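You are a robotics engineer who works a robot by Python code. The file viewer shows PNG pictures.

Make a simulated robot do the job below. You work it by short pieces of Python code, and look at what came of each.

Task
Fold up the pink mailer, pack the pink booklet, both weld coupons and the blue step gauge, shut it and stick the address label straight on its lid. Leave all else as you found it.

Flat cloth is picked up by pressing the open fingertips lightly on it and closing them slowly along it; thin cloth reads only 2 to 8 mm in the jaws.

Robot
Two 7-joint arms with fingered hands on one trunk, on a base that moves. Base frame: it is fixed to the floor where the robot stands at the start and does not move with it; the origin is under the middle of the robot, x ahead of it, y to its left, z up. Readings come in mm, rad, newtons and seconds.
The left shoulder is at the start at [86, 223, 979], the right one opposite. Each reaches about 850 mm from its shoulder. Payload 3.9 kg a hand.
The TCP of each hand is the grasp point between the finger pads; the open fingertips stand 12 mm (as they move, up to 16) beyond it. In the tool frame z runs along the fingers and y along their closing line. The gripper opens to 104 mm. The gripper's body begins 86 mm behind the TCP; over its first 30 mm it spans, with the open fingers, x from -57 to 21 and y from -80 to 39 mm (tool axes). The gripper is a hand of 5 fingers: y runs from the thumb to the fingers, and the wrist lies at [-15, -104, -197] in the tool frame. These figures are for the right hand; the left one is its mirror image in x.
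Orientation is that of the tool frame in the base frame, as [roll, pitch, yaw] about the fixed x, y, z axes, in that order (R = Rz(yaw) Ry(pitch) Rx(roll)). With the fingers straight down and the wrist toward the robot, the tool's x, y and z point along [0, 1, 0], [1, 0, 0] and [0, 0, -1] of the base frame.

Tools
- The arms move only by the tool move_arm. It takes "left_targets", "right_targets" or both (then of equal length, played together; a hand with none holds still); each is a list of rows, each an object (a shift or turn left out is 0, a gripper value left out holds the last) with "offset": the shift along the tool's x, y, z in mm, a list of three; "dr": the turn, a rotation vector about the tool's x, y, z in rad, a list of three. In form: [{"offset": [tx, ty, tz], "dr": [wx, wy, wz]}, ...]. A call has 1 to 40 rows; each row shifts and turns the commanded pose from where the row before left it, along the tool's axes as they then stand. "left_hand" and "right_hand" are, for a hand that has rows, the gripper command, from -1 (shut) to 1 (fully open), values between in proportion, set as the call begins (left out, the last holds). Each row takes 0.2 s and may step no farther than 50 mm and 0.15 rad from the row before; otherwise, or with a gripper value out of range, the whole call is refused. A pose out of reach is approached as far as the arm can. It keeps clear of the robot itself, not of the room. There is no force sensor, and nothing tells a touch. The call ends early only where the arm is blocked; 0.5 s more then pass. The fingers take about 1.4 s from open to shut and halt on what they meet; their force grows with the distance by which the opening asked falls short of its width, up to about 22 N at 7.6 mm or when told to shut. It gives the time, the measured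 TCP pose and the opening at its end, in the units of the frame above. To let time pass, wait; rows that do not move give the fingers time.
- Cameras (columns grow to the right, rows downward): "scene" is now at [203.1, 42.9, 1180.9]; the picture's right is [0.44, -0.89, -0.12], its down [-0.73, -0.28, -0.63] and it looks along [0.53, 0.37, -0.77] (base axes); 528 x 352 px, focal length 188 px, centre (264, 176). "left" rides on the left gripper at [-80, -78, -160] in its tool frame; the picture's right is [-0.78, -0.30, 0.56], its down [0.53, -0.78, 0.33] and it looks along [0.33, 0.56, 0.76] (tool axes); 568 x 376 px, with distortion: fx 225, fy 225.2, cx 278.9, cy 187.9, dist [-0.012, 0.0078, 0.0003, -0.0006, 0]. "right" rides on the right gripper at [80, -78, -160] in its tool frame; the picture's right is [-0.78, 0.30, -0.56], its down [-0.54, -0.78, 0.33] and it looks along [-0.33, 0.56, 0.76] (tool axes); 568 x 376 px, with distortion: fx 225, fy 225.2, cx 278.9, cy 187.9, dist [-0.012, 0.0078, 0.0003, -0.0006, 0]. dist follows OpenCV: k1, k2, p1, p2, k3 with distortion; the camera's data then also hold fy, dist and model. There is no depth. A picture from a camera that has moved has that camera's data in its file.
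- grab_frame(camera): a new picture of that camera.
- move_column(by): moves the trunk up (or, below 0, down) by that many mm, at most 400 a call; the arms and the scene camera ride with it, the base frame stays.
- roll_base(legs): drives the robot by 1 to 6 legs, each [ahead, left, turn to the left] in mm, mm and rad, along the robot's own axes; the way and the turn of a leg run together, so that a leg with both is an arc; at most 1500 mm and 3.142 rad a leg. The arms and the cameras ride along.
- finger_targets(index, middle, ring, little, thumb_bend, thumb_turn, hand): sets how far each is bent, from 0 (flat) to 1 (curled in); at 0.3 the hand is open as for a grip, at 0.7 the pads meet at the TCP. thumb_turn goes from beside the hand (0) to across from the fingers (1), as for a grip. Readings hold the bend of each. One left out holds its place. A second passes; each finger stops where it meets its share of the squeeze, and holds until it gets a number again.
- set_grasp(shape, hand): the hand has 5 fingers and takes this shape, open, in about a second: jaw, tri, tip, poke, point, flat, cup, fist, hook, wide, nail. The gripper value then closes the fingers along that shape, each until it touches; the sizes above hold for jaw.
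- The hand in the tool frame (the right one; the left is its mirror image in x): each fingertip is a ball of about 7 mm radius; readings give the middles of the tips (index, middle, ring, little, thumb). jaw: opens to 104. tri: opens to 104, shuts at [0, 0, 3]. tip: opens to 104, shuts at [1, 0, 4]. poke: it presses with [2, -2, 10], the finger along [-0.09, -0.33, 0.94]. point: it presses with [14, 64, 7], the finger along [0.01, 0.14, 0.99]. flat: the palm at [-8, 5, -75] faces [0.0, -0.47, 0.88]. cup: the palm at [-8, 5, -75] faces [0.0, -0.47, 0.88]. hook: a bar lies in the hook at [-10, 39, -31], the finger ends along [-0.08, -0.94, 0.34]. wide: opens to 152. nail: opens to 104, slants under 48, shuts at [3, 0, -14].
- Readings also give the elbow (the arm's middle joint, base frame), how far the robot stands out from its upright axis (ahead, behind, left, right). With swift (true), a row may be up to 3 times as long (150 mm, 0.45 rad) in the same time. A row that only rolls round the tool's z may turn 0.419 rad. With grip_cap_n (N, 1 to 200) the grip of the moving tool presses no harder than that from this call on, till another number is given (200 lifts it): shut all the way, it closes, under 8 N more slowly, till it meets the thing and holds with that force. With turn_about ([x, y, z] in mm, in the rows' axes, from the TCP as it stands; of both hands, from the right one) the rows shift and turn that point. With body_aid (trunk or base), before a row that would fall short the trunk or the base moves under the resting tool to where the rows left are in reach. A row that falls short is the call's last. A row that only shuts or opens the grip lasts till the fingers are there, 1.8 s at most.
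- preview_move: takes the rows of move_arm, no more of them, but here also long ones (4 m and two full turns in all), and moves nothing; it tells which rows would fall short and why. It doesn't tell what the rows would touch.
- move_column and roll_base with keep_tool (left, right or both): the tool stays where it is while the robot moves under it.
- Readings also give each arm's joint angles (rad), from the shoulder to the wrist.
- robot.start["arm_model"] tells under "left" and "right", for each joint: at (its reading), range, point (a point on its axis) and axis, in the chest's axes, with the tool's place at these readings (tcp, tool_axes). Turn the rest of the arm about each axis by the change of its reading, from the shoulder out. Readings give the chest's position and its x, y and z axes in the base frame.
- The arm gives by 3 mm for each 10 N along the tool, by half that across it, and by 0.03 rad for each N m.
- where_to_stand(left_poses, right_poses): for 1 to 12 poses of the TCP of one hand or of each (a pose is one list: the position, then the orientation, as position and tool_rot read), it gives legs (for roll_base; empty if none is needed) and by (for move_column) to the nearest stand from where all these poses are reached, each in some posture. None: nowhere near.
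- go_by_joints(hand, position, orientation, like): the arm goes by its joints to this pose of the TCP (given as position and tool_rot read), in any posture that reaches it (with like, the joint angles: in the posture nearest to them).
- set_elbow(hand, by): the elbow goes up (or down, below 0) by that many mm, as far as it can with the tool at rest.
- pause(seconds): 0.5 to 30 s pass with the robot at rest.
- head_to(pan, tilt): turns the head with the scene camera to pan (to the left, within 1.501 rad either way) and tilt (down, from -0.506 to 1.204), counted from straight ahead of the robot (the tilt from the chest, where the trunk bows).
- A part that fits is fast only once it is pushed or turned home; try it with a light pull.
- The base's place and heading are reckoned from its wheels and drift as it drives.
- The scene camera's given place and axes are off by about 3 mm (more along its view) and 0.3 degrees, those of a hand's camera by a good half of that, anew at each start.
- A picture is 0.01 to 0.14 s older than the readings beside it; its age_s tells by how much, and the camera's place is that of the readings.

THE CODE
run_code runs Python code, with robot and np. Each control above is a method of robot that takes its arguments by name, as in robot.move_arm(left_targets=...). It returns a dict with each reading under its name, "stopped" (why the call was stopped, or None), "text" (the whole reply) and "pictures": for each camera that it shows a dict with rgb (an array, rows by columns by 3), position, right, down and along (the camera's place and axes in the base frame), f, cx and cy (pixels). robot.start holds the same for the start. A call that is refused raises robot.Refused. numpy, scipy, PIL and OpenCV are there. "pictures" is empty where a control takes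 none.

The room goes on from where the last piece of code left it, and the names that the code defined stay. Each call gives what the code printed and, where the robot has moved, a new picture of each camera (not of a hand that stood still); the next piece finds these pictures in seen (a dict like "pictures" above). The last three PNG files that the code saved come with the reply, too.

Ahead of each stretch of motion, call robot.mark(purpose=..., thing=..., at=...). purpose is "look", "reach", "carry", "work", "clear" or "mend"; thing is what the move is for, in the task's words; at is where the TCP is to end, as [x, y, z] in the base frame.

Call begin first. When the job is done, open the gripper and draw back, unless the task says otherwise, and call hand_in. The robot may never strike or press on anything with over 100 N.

Request:
begin()

```text
The code runs in /workdir/runs/start0.
time_s: 0.0
left_position: [344.0, 496.1, 1103.6]
left_tool_rot: [-3.141, 0.0, 1.571]
left_width: 103.7
left_shape: jaw
left_bend: [0.3, 0.3, 0.3, 0.3, 0.3, 0.97]
left_fingertips: [[-6.0, 58.2, 2.2], [10.7, 59.3, 4.5], [27.8, 60.1, -0.4], [42.9, 57.4, -19.0], [-0.2, -58.8, 1.1]]
left_joint angles: [0.956, 2.046, 0.023, 1.653, 2.047, -1.592, 0.082]
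left_elbow: [9.6, 513.3, 1106.3]
right_position: [297.3, 61.4, 1175.2]
right_tool_rot: [3.141, 0.0, 1.568]
right_width: 103.5
right_shape: jaw
right_bend: [0.3, 0.3, 0.3, 0.3, 0.3, 0.97]
right_fingertips: [[6.2, 57.1, 3.1], [-11.0, 58.7, 4.3], [-27.7, 58.9, 0.4], [-43.6, 57.4, -18.6], [0.6, -58.6, 2.1]]
right_joint angles: [2.829, 0.072, -1.152, 1.506, -1.225, 2.011, -1.555]
right_elbow: [260.5, -228.1, 1255.8]
trunk travel left (down, up): [-114.0, 277.0]
robot x, y, heading: [-2.8, -0.5, -0.001]
stands out: [420.0, 443.0, 584.0, 293.0]
chest position: [48.8, 2.6, 988.7]
chest axes: [[0.9631, -0.0006, -0.2692], [0.0, 1.0, -0.0024], [0.2692, 0.0023, 0.9631]]
head pan, tilt: [0.478, 0.639]
at 0 s; pictures: scene, right, left
```

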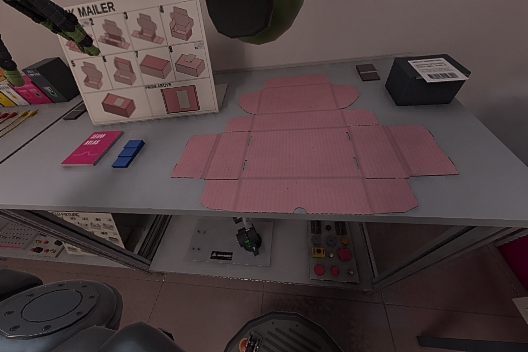

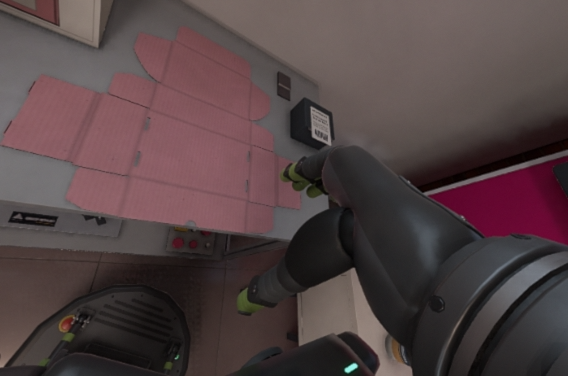

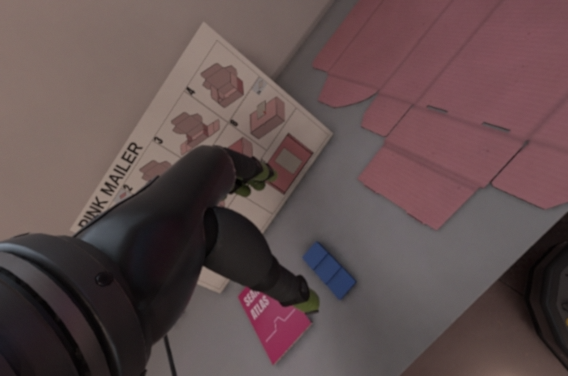

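```python
from PIL import Image
import cv2, os
st=robot.start
print(st.keys())
for k,v in st['pictures'].items():
    print(k,{a:(b if a!='rgb' else b.shape) for a,b in v.items()})
print(st['arm_model'])
def save(pic,name,scale=3,crop=None,gain=1.0):
    im=pic['rgb'] if isinstance(pic,dict) else pic
    if crop: im=im[crop[1]:crop[3],crop[0]:crop[2]]
    im=np.clip(im.astype(float)*gain,0,255).astype(np.uint8)
    im=cv2.resize(im,None,fx=scale,fy=scale,interpolation=cv2.INTER_CUBIC)
    Image.fromarray(im).save(name)
save(st['pictures']['scene'],'s.png',3,gain=1.5)
save(st['pictures']['scene'],'s2.png',7,crop=(50,0,240,130),gain=1.5)
save(st['pictures']['left'],'l.png',3,gain=1.5)
```

```text
dict_keys(['stopped', 'text', 'time_s', 'left_position', 'left_tool_rot', 'left_width', 'left_shape', 'left_bend', 'left_fingertips', 'left_joint angles', 'left_elbow', 'right_position', 'right_tool_rot', 'right_width', 'right_shape', 'right_bend', 'right_fingertips', 'right_joint angles', 'right_elbow', 'trunk travel left (down, up)', 'robot x, y, heading', 'stands out', 'chest position', 'chest axes', 'head pan, tilt', 'pictures', 'arm_model'])
scene {'position': array([ 203.1,   42.9, 1180.9]), 'right': array([ 0.4435, -0.8879, -0.1219]), 'down': array([-0.726 , -0.2762, -0.6298]), 'along': array([ 0.5255,  0.3678, -0.7672]), 'f': 187.5, 'cx': 264.0, 'cy': 176.0, 'age_s': 0.029, 'rgb': (352, 528, 3)}
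right {'position': array([ 217.9,  141.4, 1334.5]), 'right': array([ 0.2957, -0.7765,  0.5564]), 'down': array([-0.7783, -0.5336, -0.331 ]), 'along': array([ 0.554 , -0.3352, -0.7621]), 'f': 225.0, 'cx': 278.9, 'cy': 187.9, 'fy': 225.2, 'dist': array([-0.012 ,  0.0078,  0.0003, -0.0006,  0.    ]), 'model': 'radial', 'age_s': 0.022, 'rgb': (376, 568, 3)}
left {'position': array([ 267.6,  413.9, 1265.8]), 'right': array([-0.296 , -0.7756, -0.5576]), 'down': array([-0.7771,  0.5349, -0.3317]), 'along': array([ 0.5555,  0.3351, -0.7609]), 'f': 225.0, 'cx': 278.9, 'cy': 187.9, 'fy': 225.2, 'dist': array([-0.012 ,  0.0078,  0.0003, -0.0006,  0.    ]), 'model': 'radial', 'age_s': 0.049, 'rgb': (376, 568, 3)}
{'left': {'at': [0.95592, 2.04622, 0.02269, 1.65283, 2.04797, -1.59139, 0.08221], 'range': [[-1.15192, 2.96706], [-0.40143, 2.56563], [-2.56563, 2.56563], [0.03491, 2.51327], [-2.86234, 2.86234], [-2.00713, 2.00713], [-3.00197, 3.00197]], 'point': [[39.3, 151.2, 0.8], [39.2, 220.7, 1.0], [2.4, 308.0, 27.1], [-72.3, 511.5, 104.7], [-21.9, 521.0, 189.1], [99.2, 503.6, 354.4], [142.9, 503.8, 321.0]], 'axis': [[0.0006, -1.0, -0.0023], [0.5765, -0.0015, 0.8171], [0.3745, -0.8883, -0.2659], [0.7391, 0.4591, -0.4928], [-0.5887, 0.0847, -0.8039], [-0.0486, -0.9964, -0.0694], [-0.7947, -0.0035, 0.607]], 'slides': [False, False, False, False, False, False, False], 'tcp': [252.9, 489.4, 192.5], 'tool_axes': [[-0.0012, 1.0, 0.0041], [0.963, 0.0001, 0.2693], [0.2693, 0.0043, -0.963]]}, 'right': {'at': [2.82866, 0.07173, -1.15157, 1.50552, -1.22609, 2.0101, -1.55474], 'range': [[-1.15192, 2.96706], [-0.40143, 2.56563], [-2.56563, 2.56563], [0.03491, 2.51327], [-2.86234, 2.86234], [-2.00713, 2.00713], [-3.00197, 3.00197]], 'point': [[39.5, -155.8, 0.1], [39.5, -225.4, 0.0], [69.6, -232.6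, 93.3], [132.6, -231.3, 314.7], [105.6, -146.5, 357.6], [34.3, 39.3, 409.3], [78.0, 39.5, 375.9]], 'axis': [[0.0006, -1.0, -0.0023], [0.9516, 0.0013, -0.3074], [0.3067, -0.0737, 0.949], [-0.8779, -0.4071, 0.2521], [-0.347, 0.9037, 0.251], [-0.6073, -0.0125, -0.7944], [0.7944, 0.003, -0.6074]], 'slides': [False, False, False, False, False, False, False], 'tcp': [187.9, 55.1, 247.4], 'tool_axes': [[-0.0003, 1.0, 0.0046], [0.9632, -0.0009, 0.2689], [0.2689, 0.0045, -0.9632]]}}
at 0 s; pictures: s.png, s2.png, l.png
```

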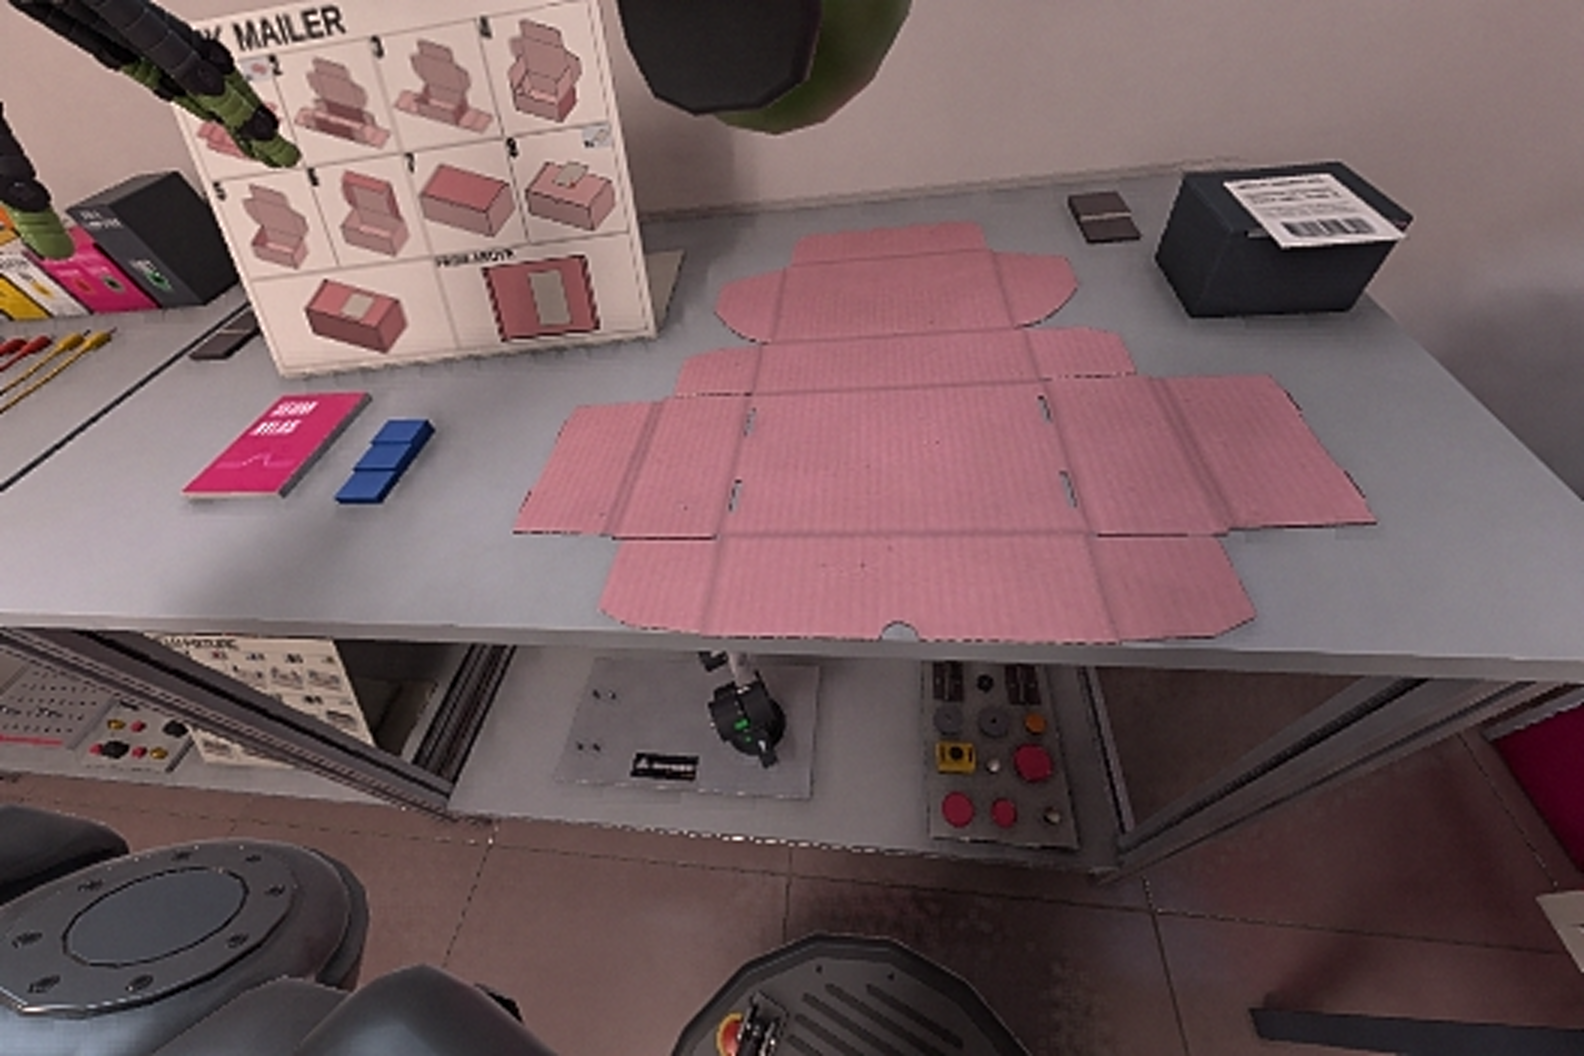

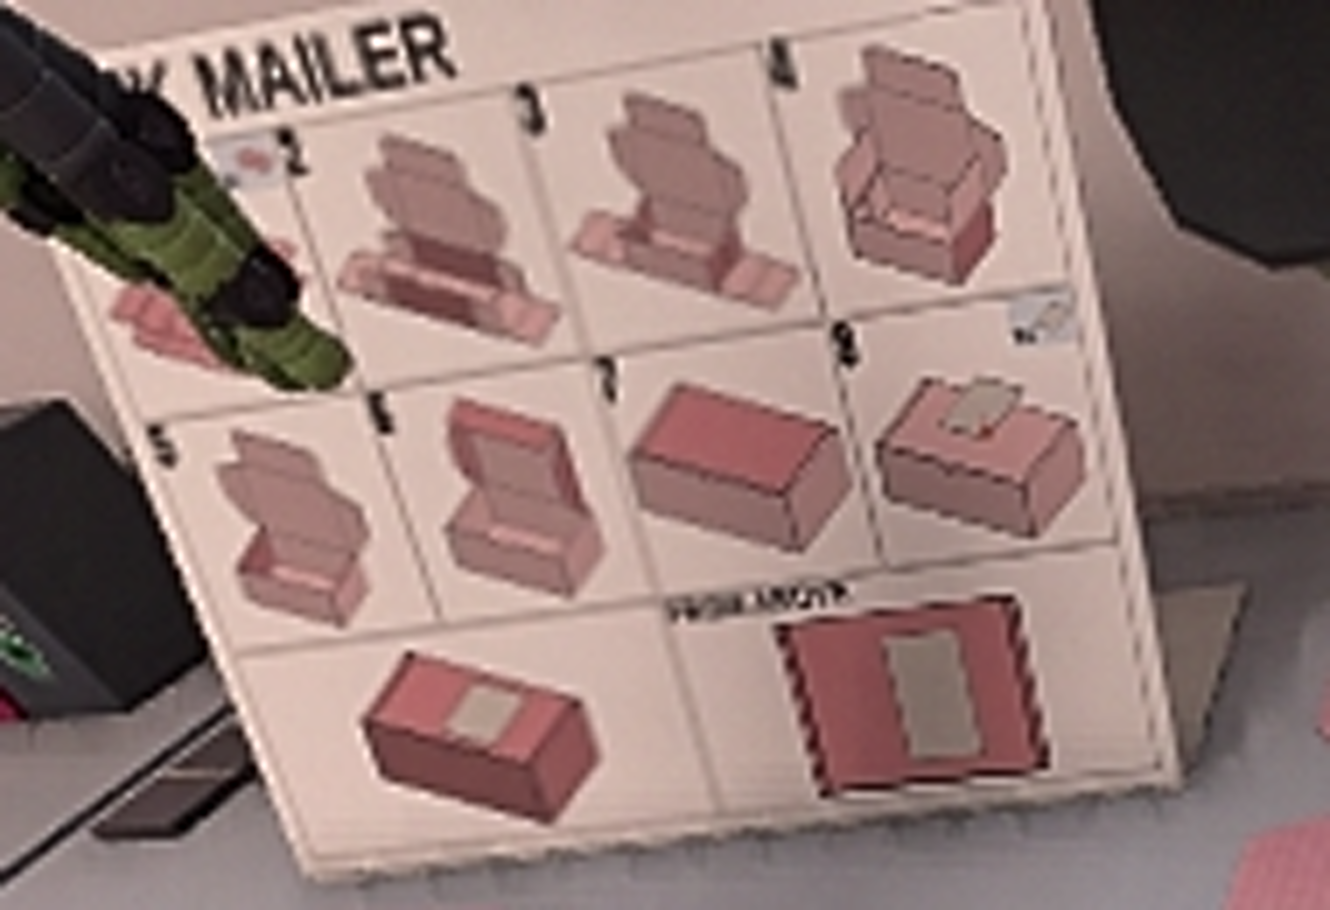

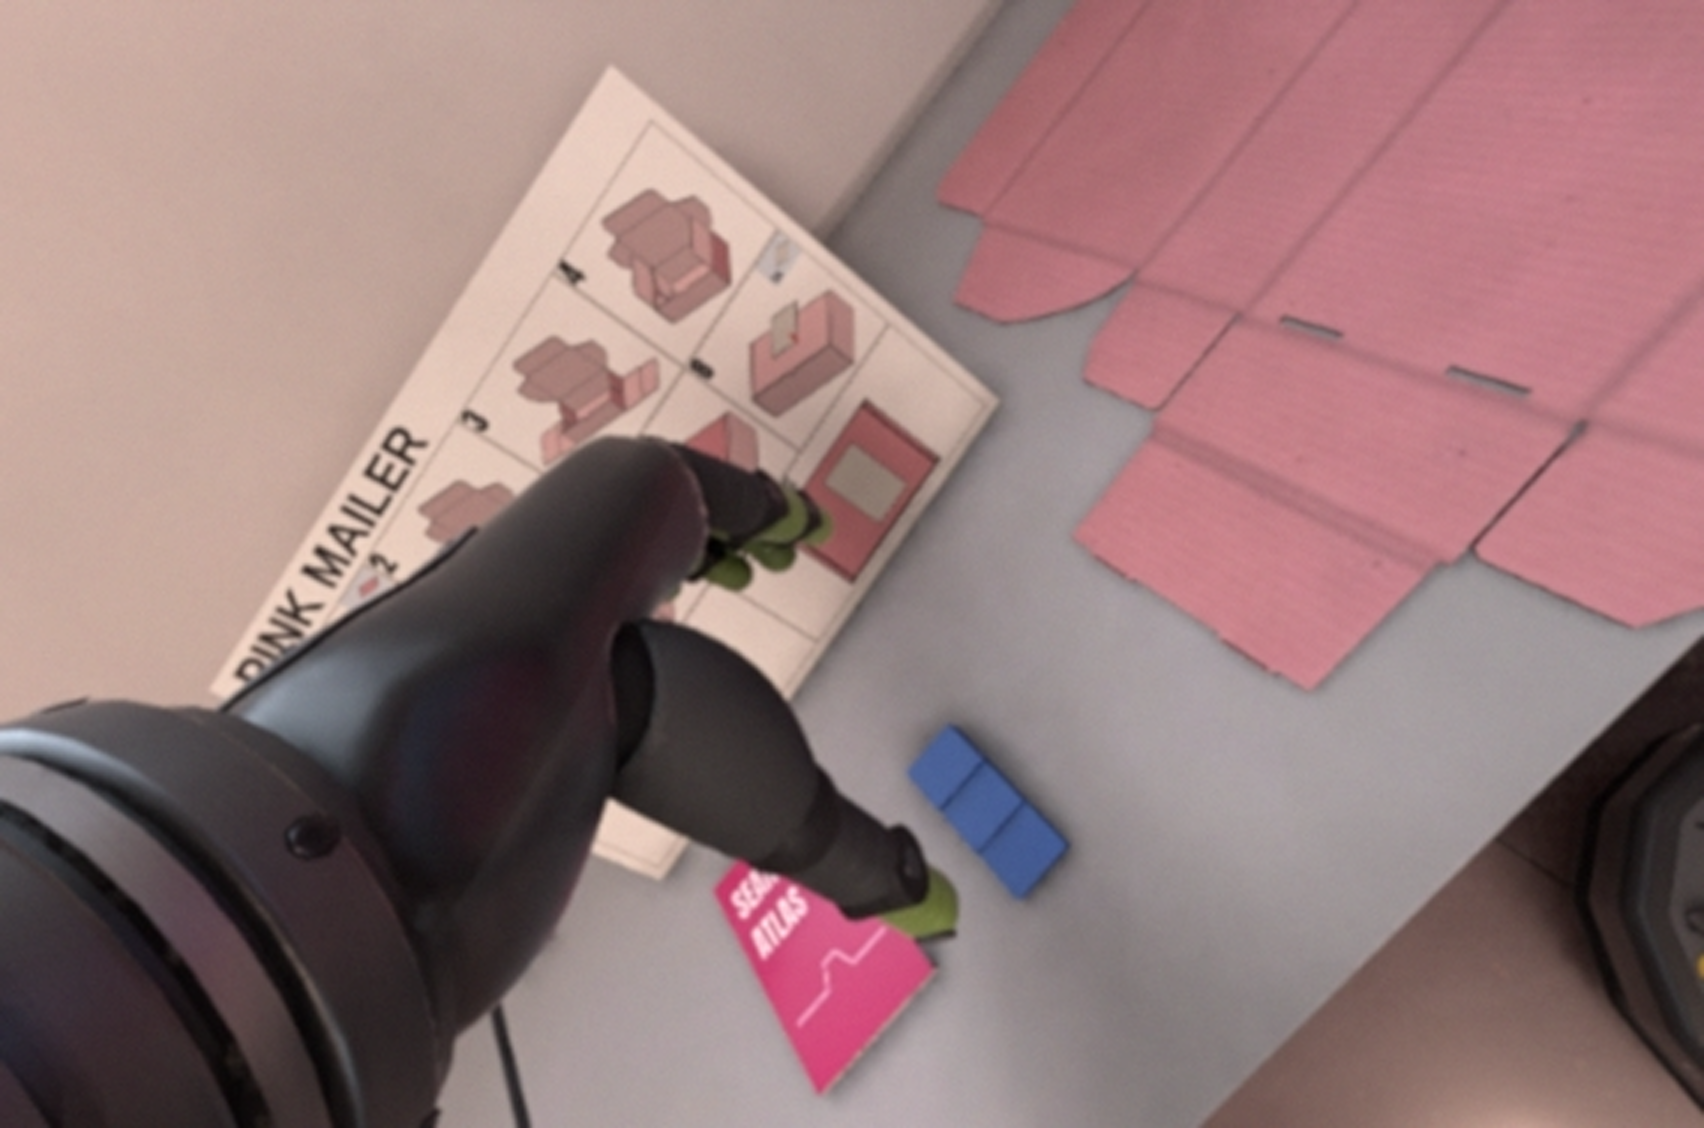

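```python
save(st['pictures']['right'],'r.png',4,crop=(0,0,400,280),gain=1.5)
save(st['pictures']['scene'],'s2.png',5,crop=(160,45,480,225),gain=1.5)
save(st['pictures']['left'],'l.png',5,crop=(280,0,568,250),gain=1.3)
```

```text
at 0 s; pictures: r.png, s2.png, l.png
```

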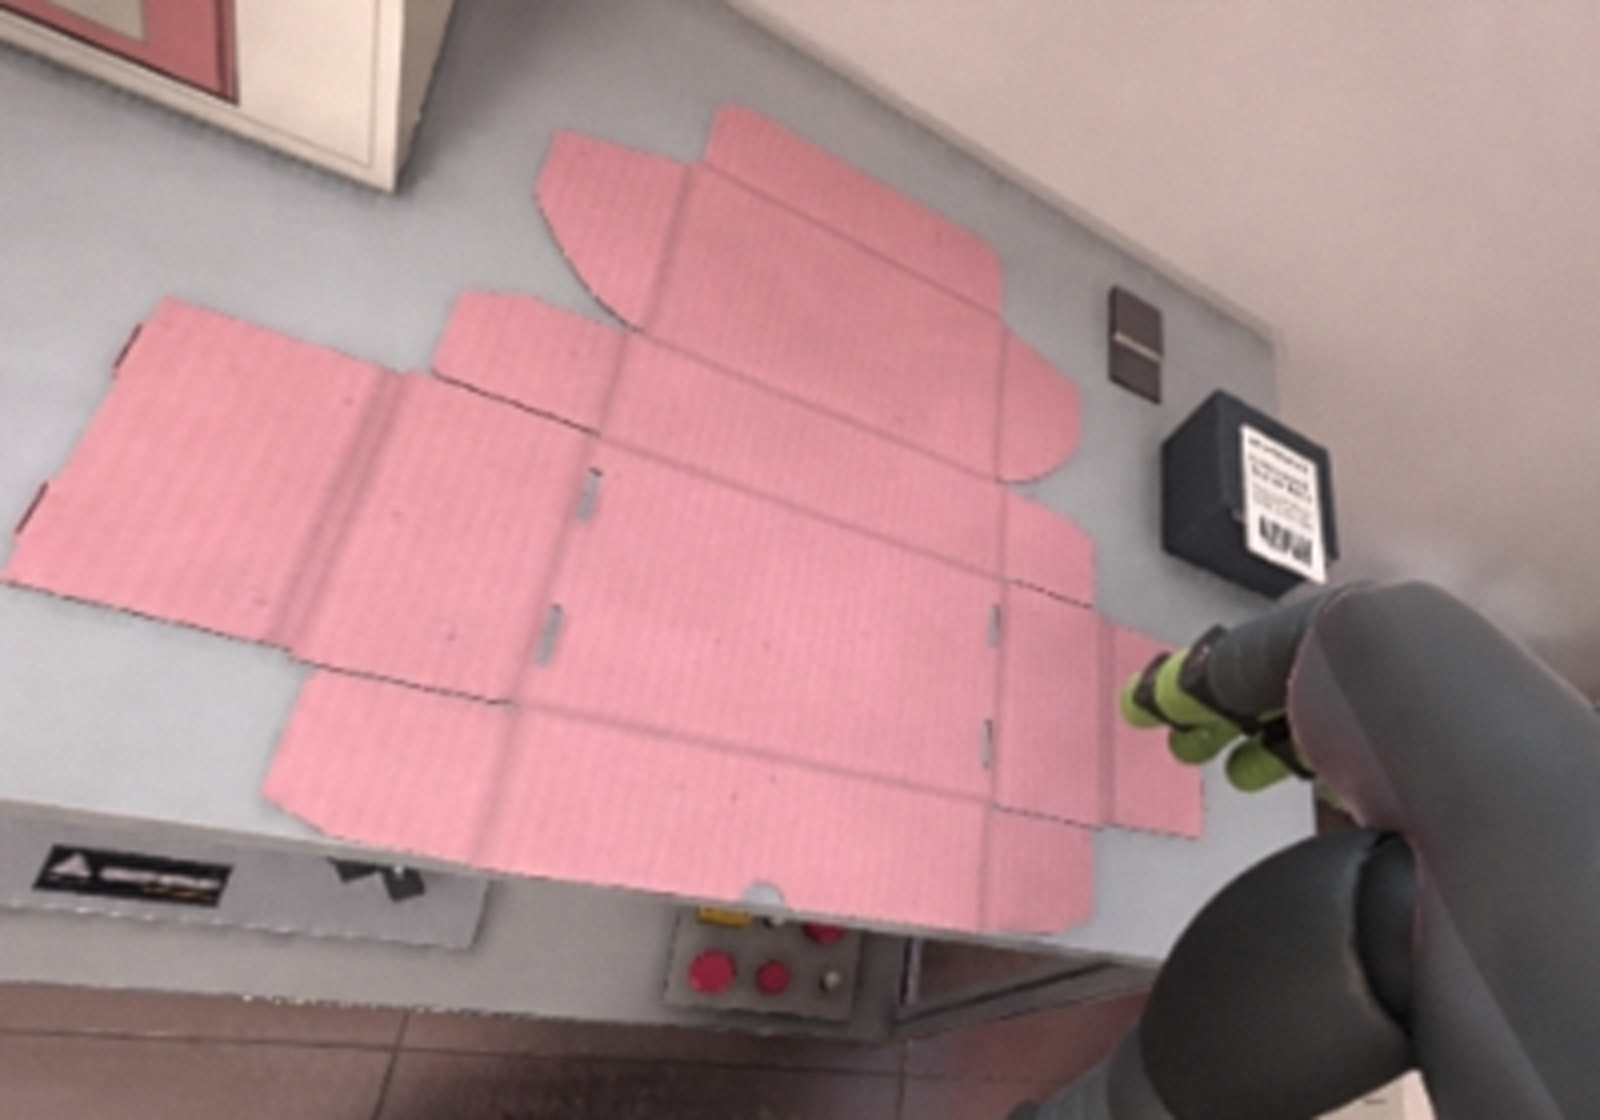

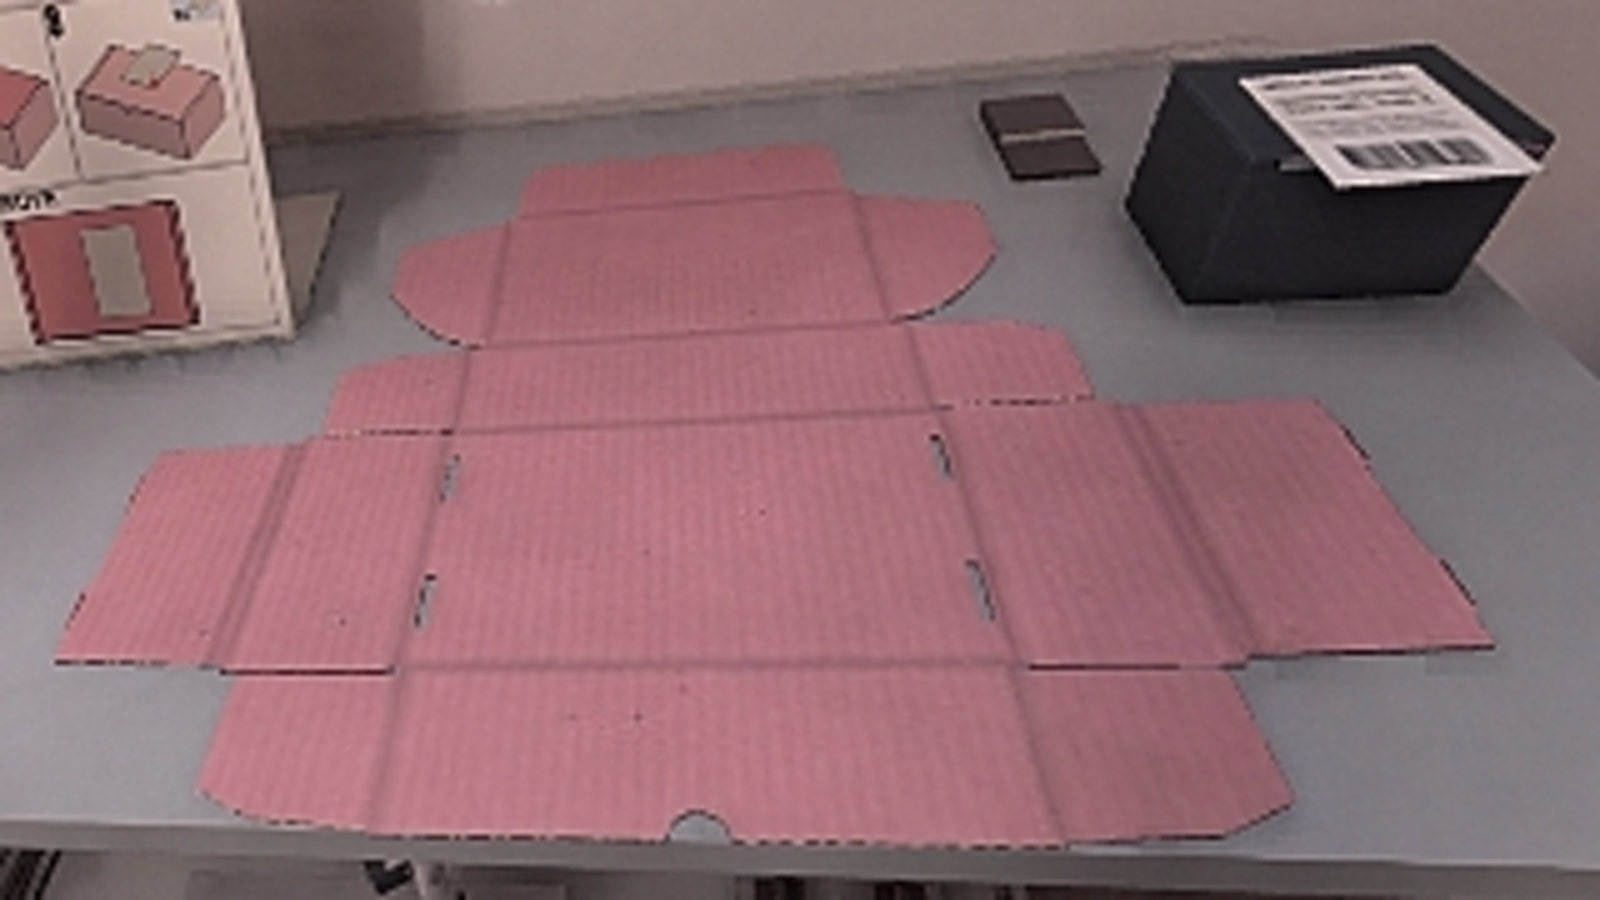

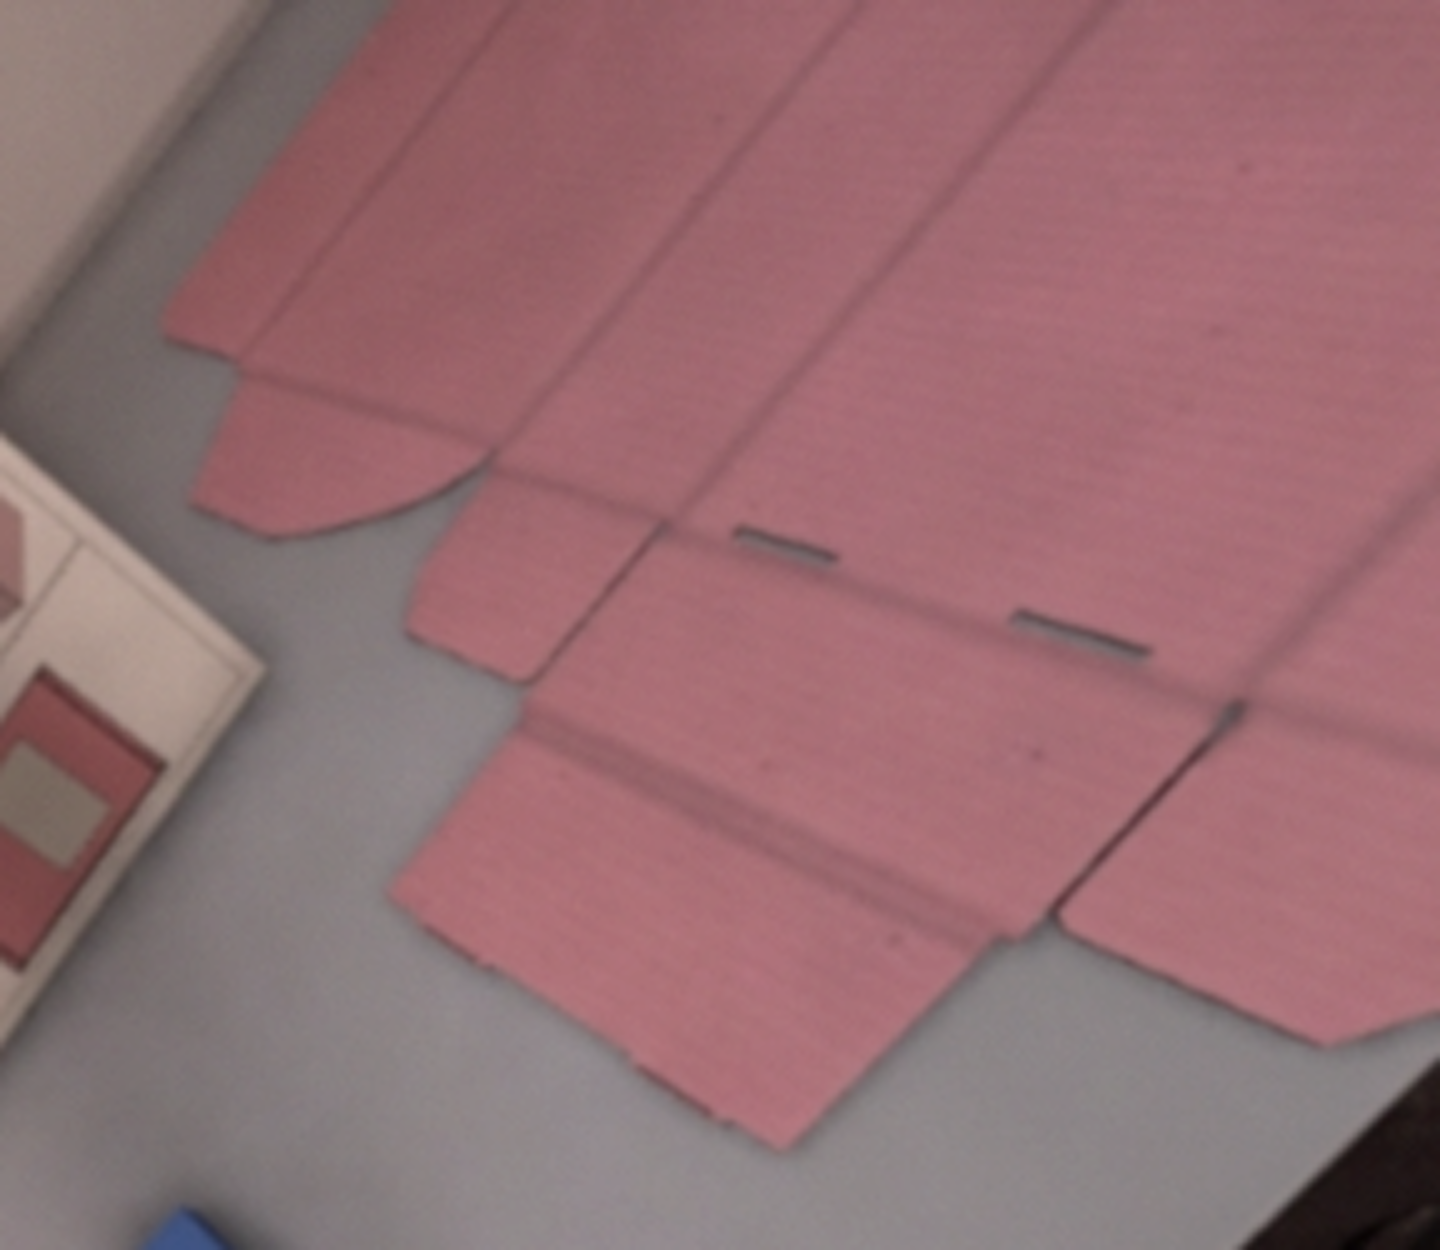

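```python
from scipy.spatial.transform import Rotation as Rot
np.set_printoptions(precision=1,suppress=True,linewidth=160)
def ray(p,u,v):
    x=(u-p['cx'])/p['f']; y=(v-p['cy'])/p.get('fy',p['f'])
    if 'dist' in p:
        q=cv2.undistortPoints(np.array([[[x,y]]],float),np.eye(3),np.array(p['dist'],float))[0,0]; x,y=q
    d=p['along']+x*p['right']+y*p['down']
    return np.array(p['position'],float),d/np.linalg.norm(d)
def proj(p,P):
    P=np.atleast_2d(np.array(P,float))-p['position']
    z=P@p['along']; x=P@p['right']/z; y=P@p['down']/z
    if 'dist' in p:
        k1,k2,p1,p2,k3=p['dist']; r2=x*x+y*y; s=1+k1*r2+k2*r2*r2+k3*r2**3
        x,y=x*s+2*p1*x*y+p2*(r2+2*x*x), y*s+p1*(r2+2*y*y)+2*p2*x*y
    uv=np.stack([p['cx']+p['f']*x,p['cy']+p.get('fy',p['f'])*y],1)
    uv[z<=1]=np.nan
    return uv
def onz(p,u,v,z):
    o,d=ray(p,u,v); return o+d*(z-o[2])/d[2]
def tri(*obs):
    A=np.zeros((3,3));b=np.zeros(3);rs=[]
    for p,u,v in obs:
        o,d=ray(p,u,v); M=np.eye(3)-np.outer(d,d);A+=M;b+=M@o;rs.append((o,M))
    X=np.linalg.solve(A,b)
    return X,np.array([np.linalg.norm(M@(X-o)) for o,M in rs])
S0,R0,L0=[st['pictures'][k] for k in('scene','right','left')]
s=lambda x,y:(S0,160+x/5,45+y/5)
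r=lambda x,y:(R0,x/4,y/4)
l=lambda x,y:(L0,280+x/5,y/5)
pts={'slotLB':[s(450,478),r(589,494),l(785,546)],
'slotLF':[s(425,601),r(548,634),l(1080,636)],
'slotRB':[s(941,457),r(994,626)],
'slotRF':[s(980,591),r(986,744)],
'floorLB':[s(455,433),r(598,434),l(668,523)],
'floorLF':[s(400,668),r(516,703),l(1245,702)],
'floorRB':[s(936,408),r(1002,579)],
'floorRF':[s(1012,662),r(994,803)],
'inLF':[s(55,662),r(0,580),l(785,1152)],
'inLB':[s(160,453),r(168,297),l(388,895)],
'inRF':[s(1496,647),r(1201,838)],
'earLF':[s(201,793),r(264,793),l(1327,1047)],
'earRF':[s(1294,800),r(1093,918)],
'earLBin':[s(325,435),r(434,375),l(525,686)],
'earRBin':[s(1096,398),r(1092,606)],
'backtopL':[s(470,347),r(630,330),l(490,460)],
'backtopR':[s(900,322),r(1000,481)],
'wingL1':[s(390,290),r(535,190),l(270,540)],
'wingL2':[s(403,250),r(560,128),l(188,500)],
'wingR1':[s(998,247),r(1080,440)],
'wingR2':[s(977,203),r(1078,385)],
'lidL':[s(512,221),r(695,163),l(240,365)],
'lidR':[s(850,191),r(1003,320)],
'notch':[s(700,813),r(763,882)],
'coup1':[s(1012,180),r(1110,378)],
'coup2':[s(1101,173),r(1160,403)],
'coup3':[s(980,102),r(1113,287)],
'coup4':[s(1060,95),r(1161,310)],
'lab1':[s(1240,78),r(1242,425)],
'lab2':[s(1417,65),r(1313,460)],
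'lab3':[s(1337,188),r(1246,550)],
'lab4':[s(1545,168),r(1326,585)],
'blkbot':[s(1185,303),r(1163,555)],
'blkbot2':[s(1127,205),r(1163,440)],
}
for k,v in pts.items():
    X,e=tri(*v);print(k,X,e)
```

```text
slotLB [493.1 266.5 885.4] [1.  2.2 1.4]
slotLF [416.8 237.  885.4] [1.  2.  1.1]
slotRB [561.2  54.8 899.2] [0.9 0.9]
slotRF [488.4  26.3 897.6] [1.3 1.3]
floorLB [528.  283.6 883.2] [0.7 2.  1.4]
floorLF [379.6 227.4 886.4] [1.  1.6 0.7]
floorRB [597.2  63.8 897.4] [1. 1.]
floorRF [456.2   9.1 899.9] [0.1 0.1]
inLF [328.6 378.7 883.6] [0.8 1.5 1.5]
inLB [461.5 430.2 884.8] [1.1 2.  1.1]
inRF [ 515.8 -130.1  900.3] [1.7 1.7]
earLF [301.  272.5 881.8] [0.3 0.7 0.8]
earRF [424.9 -72.3 905.3] [1.2 1.2]
earLBin [504.7 351.2 882.2] [1.6 3.2 1.7]
earRBin [627.9   0.8 894.6] [1.6 1.6]
backtopL [595.7 309.8 886.9] [1.4 3.2 2.5]
backtopR [670.8  95.3 892.2] [1.1 1.1]
wingL1 [637.3 390.5 885.4] [1.7 2.7 1.2]
wingL2 [686.6 409.1 885.8] [2.1 2.7 2.4]
wingR1 [752.3  61.9 894.6] [1. 1.]
wingR2 [804.2  81.9 891.9] [1.7 1.7]
lidL [738.  355.5 885.1] [1.1 2.8 2.5]
lidR [800.5 153.3 894.7] [0.2 0.2]
notch [360.7  93.2 888.1] [2. 2.]
coup1 [828.   65.9 896.9] [0.2 0.2]
coup2 [848.   20.7 895.7] [0. 0.]
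coup3 [908.5 100.2 906.6] [0. 0.]
coup4 [941.1  56.  900.6] [0.1 0.1]
lab1 [784.8 -20.7 971. ] [0.3 0.3]
lab2 [825.  -91.8 964.5] [1.6 1.6]
lab3 [681.9 -57.  969.9] [1.1 1.1]
lab4 [ 701.6 -122.2  974.9] [0. 0.]
blkbot [697.4 -27.2 906.5] [0.3 0.3]
blkbot2 [819.6   3.8 891.8] [0.6 0.6]
at 0 s; pictures: none, as the robot has not moved
```

```python
from scipy.optimize import least_squares
def adj(p,x):
    q=dict(p); Rm=Rot.from_rotvec(x[3:6]).as_matrix()
    q['position']=p['position']+x[:3]
    for k in('right','down','along'): q[k]=Rm@p[k]
    return q
names=list(pts); X0=np.array([tri(*pts[k])[0] for k in names])
flat=[k for k in names if k.startswith('slot') or k.startswith('floor')]
def res(x):
    cams={id(S0):adj(S0,x[0:6]),id(R0):adj(R0,x[6:12]),id(L0):adj(L0,x[12:18])}
    z=x[18];X=x[19:].reshape(-1,3);o=[]
    for i,k in enumerate(names):
        for p,u,v in pts[k]: o+=list((proj(cams[id(p)],X[i])[0]-[u,v])/0.5)
        if k in flat:o.append((X[i,2]-z)/0.3)
    o+=list(x[0:3]/3)+list(x[3:6]/0.005)+list(x[6:9]/1.8)+list(x[9:12]/0.004)+list(x[12:15]/1.8)+list(x[15:18]/0.004)
    return np.array(o)
sol=least_squares(res,np.r_[np.zeros(18),888,X0.ravel()],loss='soft_l1')
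x=sol.x;print('z',x[18],'cost',sol.cost)
for i in range(3):print(x[6*i:6*i+3],np.degrees(x[6*i+3:6*i+6]).round(2).tolist())
X=dict(zip(names,x[19:].reshape(-1,3)))
c=np.mean([X[k] for k in('floorLB','floorLF','floorRB','floorRF')],0)
d=(X['floorLB']+X['floorLF']-X['floorRB']-X['floorRF']);th=np.arctan2(-d[0],d[1]);print(c,np.degrees(th))
Rz=lambda a:Rot.from_euler('z',a).as_matrix()
for k in names:print(k,Rz(-th)@(X[k]-c))
def ortho(p,c,th,z,ur=(-200,450),vr=(-450,700),mm=0.8,gain=1.4,grid=50):
    us=np.arange(ur[1],ur[0],-mm);vs=np.arange(vr[1],vr[0],-mm)
    V,U=np.meshgrid(vs,us);P=np.stack([U,V,0*U],-1).reshape(-1,3)@Rz(th).T+[c[0],c[1],z]
    uv=(np.nan_to_num(proj(p,P),nan=-99)-0.5).astype(np.float32).reshape(*U.shape,2)
    im=cv2.remap(p['rgb'],uv[...,0],uv[...,1],cv2.INTER_CUBIC);im=np.clip(im*gain,0,255).astype(np.uint8)
    if grid:
        ov=im.copy()
        for u in range(int(np.ceil(ur[0]/grid))*grid,ur[1],grid):
            y=int(round((ur[1]-u)/mm));cv2.line(ov,(0,y),(im.shape[1],y),(0,255,255),1);cv2.putText(im,str(u),(2,y-2),0,0.45,(255,255,0),1);cv2.putText(ov,str(u),(2,y-2),0,0.45,(255,255,0),1)
        for v in range(int(np.ceil(vr[0]/grid))*grid,vr[1],grid):
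            xx=int(round((vr[1]-v)/mm));cv2.line(ov,(xx,0),(xx,im.shape[0]),(0,255,255),1);cv2.putText(im,str(v),(xx+2,12),0,0.45,(255,255,0),1);cv2.putText(ov,str(v),(xx+2,12),0,0.45,(255,255,0),1)
        im=cv2.addWeighted(im,0.75,ov,0.25,0)
    return im
Image.fromarray(ortho(adj(S0,x[0:6]),c,th,x[18])).save('o1.png')
Image.fromarray(ortho(adj(R0,x[6:12]),c,th,x[18],vr=(-450,450),mm=0.6)).save('o2.png')
c0,th0=c,th
```

```text
z 886.4960440332695 cost 14.057538816579005
[-0.2  0.1 -2.1] [0.3, 0.01, -0.19]
[0.2 0.4 1.6] [-0.0, -0.21, 0.2]
[-0.1 -0.5 -0.6] [-0.01, 0.04, -0.05]
[495.7 145.9 886.5] 21.19869487541884
slotLB [ 41.2 113.8  -0. ]
slotLF [-40.6 113.9  -0. ]
slotRB [  41.  -113.8    0. ]
slotRF [ -41.3 -113.3    0. ]
floorLB [ 78.6 117.5  -0.1]
floorLF [-78.6 118.2   0.1]
floorRB [  77.5 -117.8    0. ]
floorRF [ -77.5 -117.9    0. ]
inLF [-71.4 277.5  -1.2]
inLB [ 70.6 277.2  -0.2]
inRF [ -69.2 -280.5   -4.3]
earLF [-135.4  188.6   -3.2]
earRF [-137.4 -186.9    3.7]
earLBin [ 82.8 188.4  -3.6]
earRBin [  85.6 -191.6   -5. ]
backtopL [152.8 116.7   1.2]
backtopR [ 160.6 -115.2   -5.6]
wingL1 [220.2 177.    0.1]
wingL2 [273.  176.3   1. ]
wingR1 [ 229.  -179.    -4.7]
wingR2 [ 286.9 -179.4   -7.4]
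lidL [301.1 108.2   0.4]
lidR [ 308.4 -108.2   -3.5]
notch [-141.5   -0.5   -3.9]
coup1 [ 305.4 -204.    -3.5]
coup2 [ 309.5 -256.3   -5.8]
coup3 [ 397.  -201.4    6.5]
coup4 [ 414.3 -257.6   -0.9]
lab1 [ 232.1 -272.9   72.7]
lab2 [ 246.9 -360.2   64.8]
lab3 [ 117.9 -269.5   71.7]
lab4 [ 114.7 -341.7   74.9]
blkbot [ 144.1 -245.5    5.7]
blkbot2 [ 275.3 -262.    -9.8]
at 0 s; pictures: o1.png, o2.png
```

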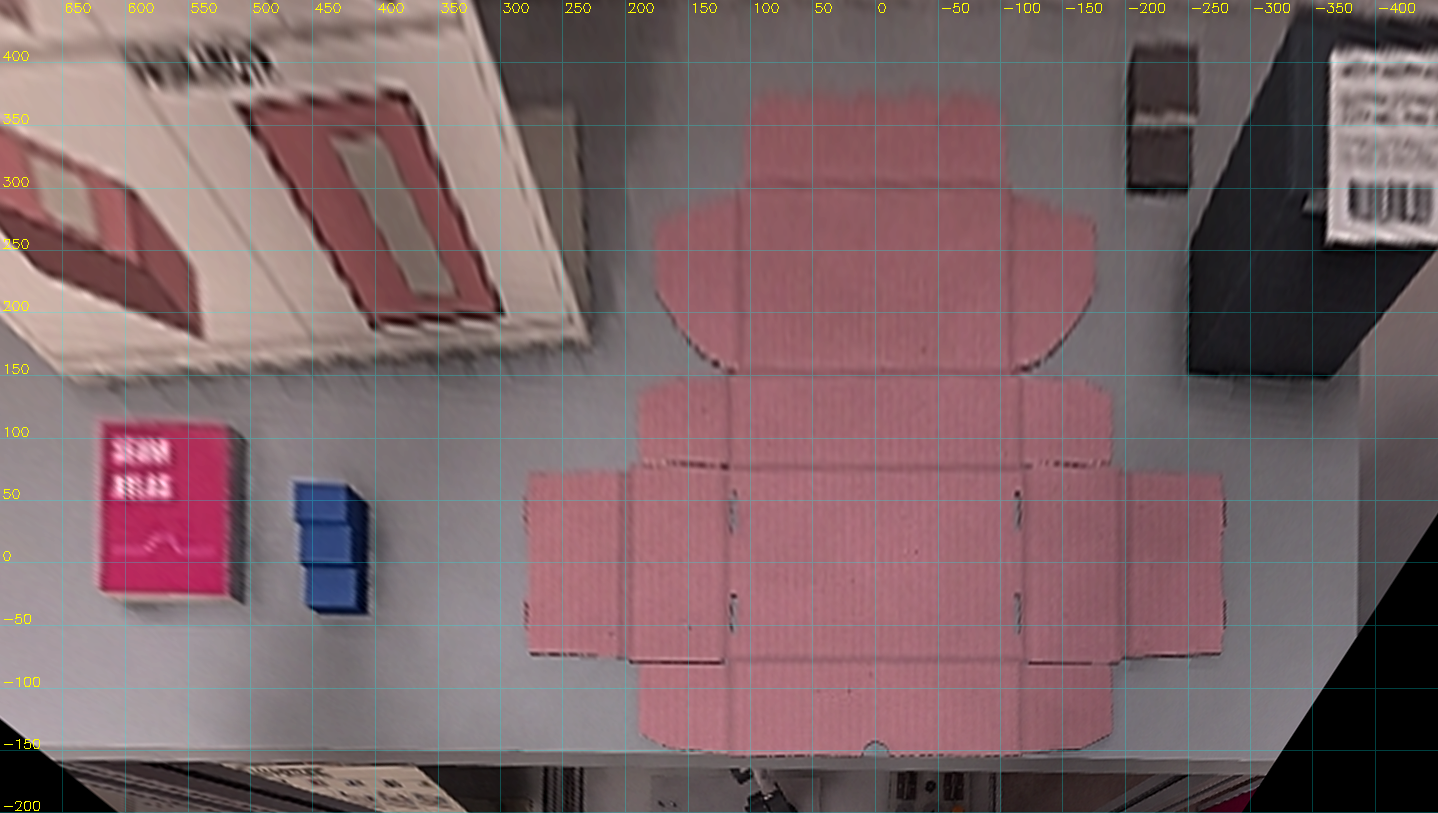

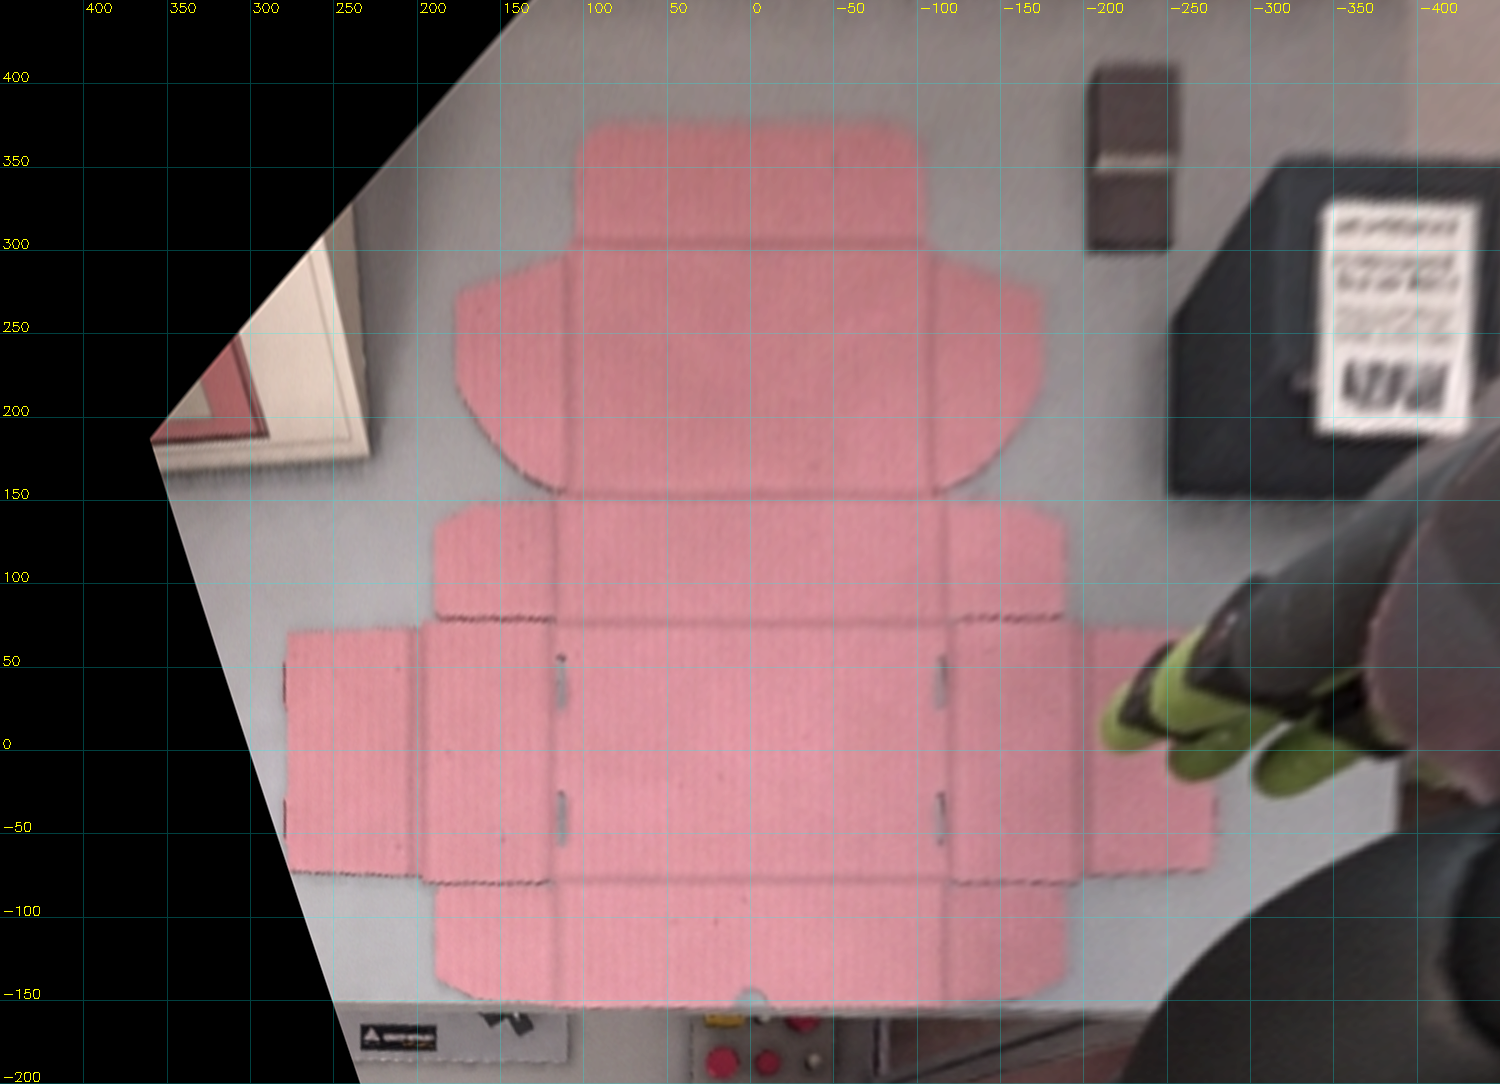

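```python
def tile(ims,name,h=None):
    h=h or max(i.shape[0] for i in ims)
    ims=[np.pad(i,((0,h-i.shape[0]),(0,4),(0,0))) for i in ims]
    Image.fromarray(np.hstack(ims)).save(name)
def cr(p,box,sc,gain=1.5,gamma=1.0):
    im=p['rgb'][box[1]:box[3],box[0]:box[2]].astype(float)/255
    im=np.clip((im*gain)**gamma*255,0,255).astype(np.uint8)
    return cv2.resize(im,None,fx=sc,fy=sc,interpolation=cv2.INTER_CUBIC)
tile([cr(R0,(220,250,310,330),8,1.6,0.6),cr(R0,(270,140,350,220),8,1.6,0.6)],'a.png')
tile([cr(L0,(250,250,340,330),8,1.6,0.6),cr(S0,(0,0,110,100),7,1.6,0.6)],'b.png')
W=lambda P:Rz(-th0)@(np.array(P)-c0)
print('robot origin in mailer frame',W([0,0,0]))
# base front rim and shelf edge
print('base',tri((S0,850/3,938/3),(R0,110,283)))
for z in(0,100,200,300):
    print(z,[W(onz(S0,u/3,v/3,z)) for u,v in[(850,938),(450,815),(1115,878),(1253,1010)]])
```

```text
robot origin in mailer frame [-514.9   43.2 -886.5]
base (array([ 240. ,  158.6, -483.8]), array([24.7, 24.7]))
0 [array([-246.8,   61.9, -886.5]), array([-111.6,  890.2, -886.5]), array([-124.9, -385.5, -886.5]), array([-282.3, -538.1, -886.5])]
100 [array([-252.2,   57.5, -786.5]), array([-128.4,  815.6, -786.5]), array([-140.6, -352. , -786.5]), array([-284.6, -491.7, -786.5])]
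200 [array([-257.5,   53.1, -686.5]), array([-145.2,  741.1, -686.5]), array([-156.3, -318.6, -686.5]), array([-287. , -445.3, -686.5])]
300 [array([-262.9,   48.6, -586.5]), array([-162. ,  666.5, -586.5]), array([-171.9, -285.1, -586.5]), array([-289.3, -398.9, -586.5])]
at 0 s; pictures: a.png, b.png
```

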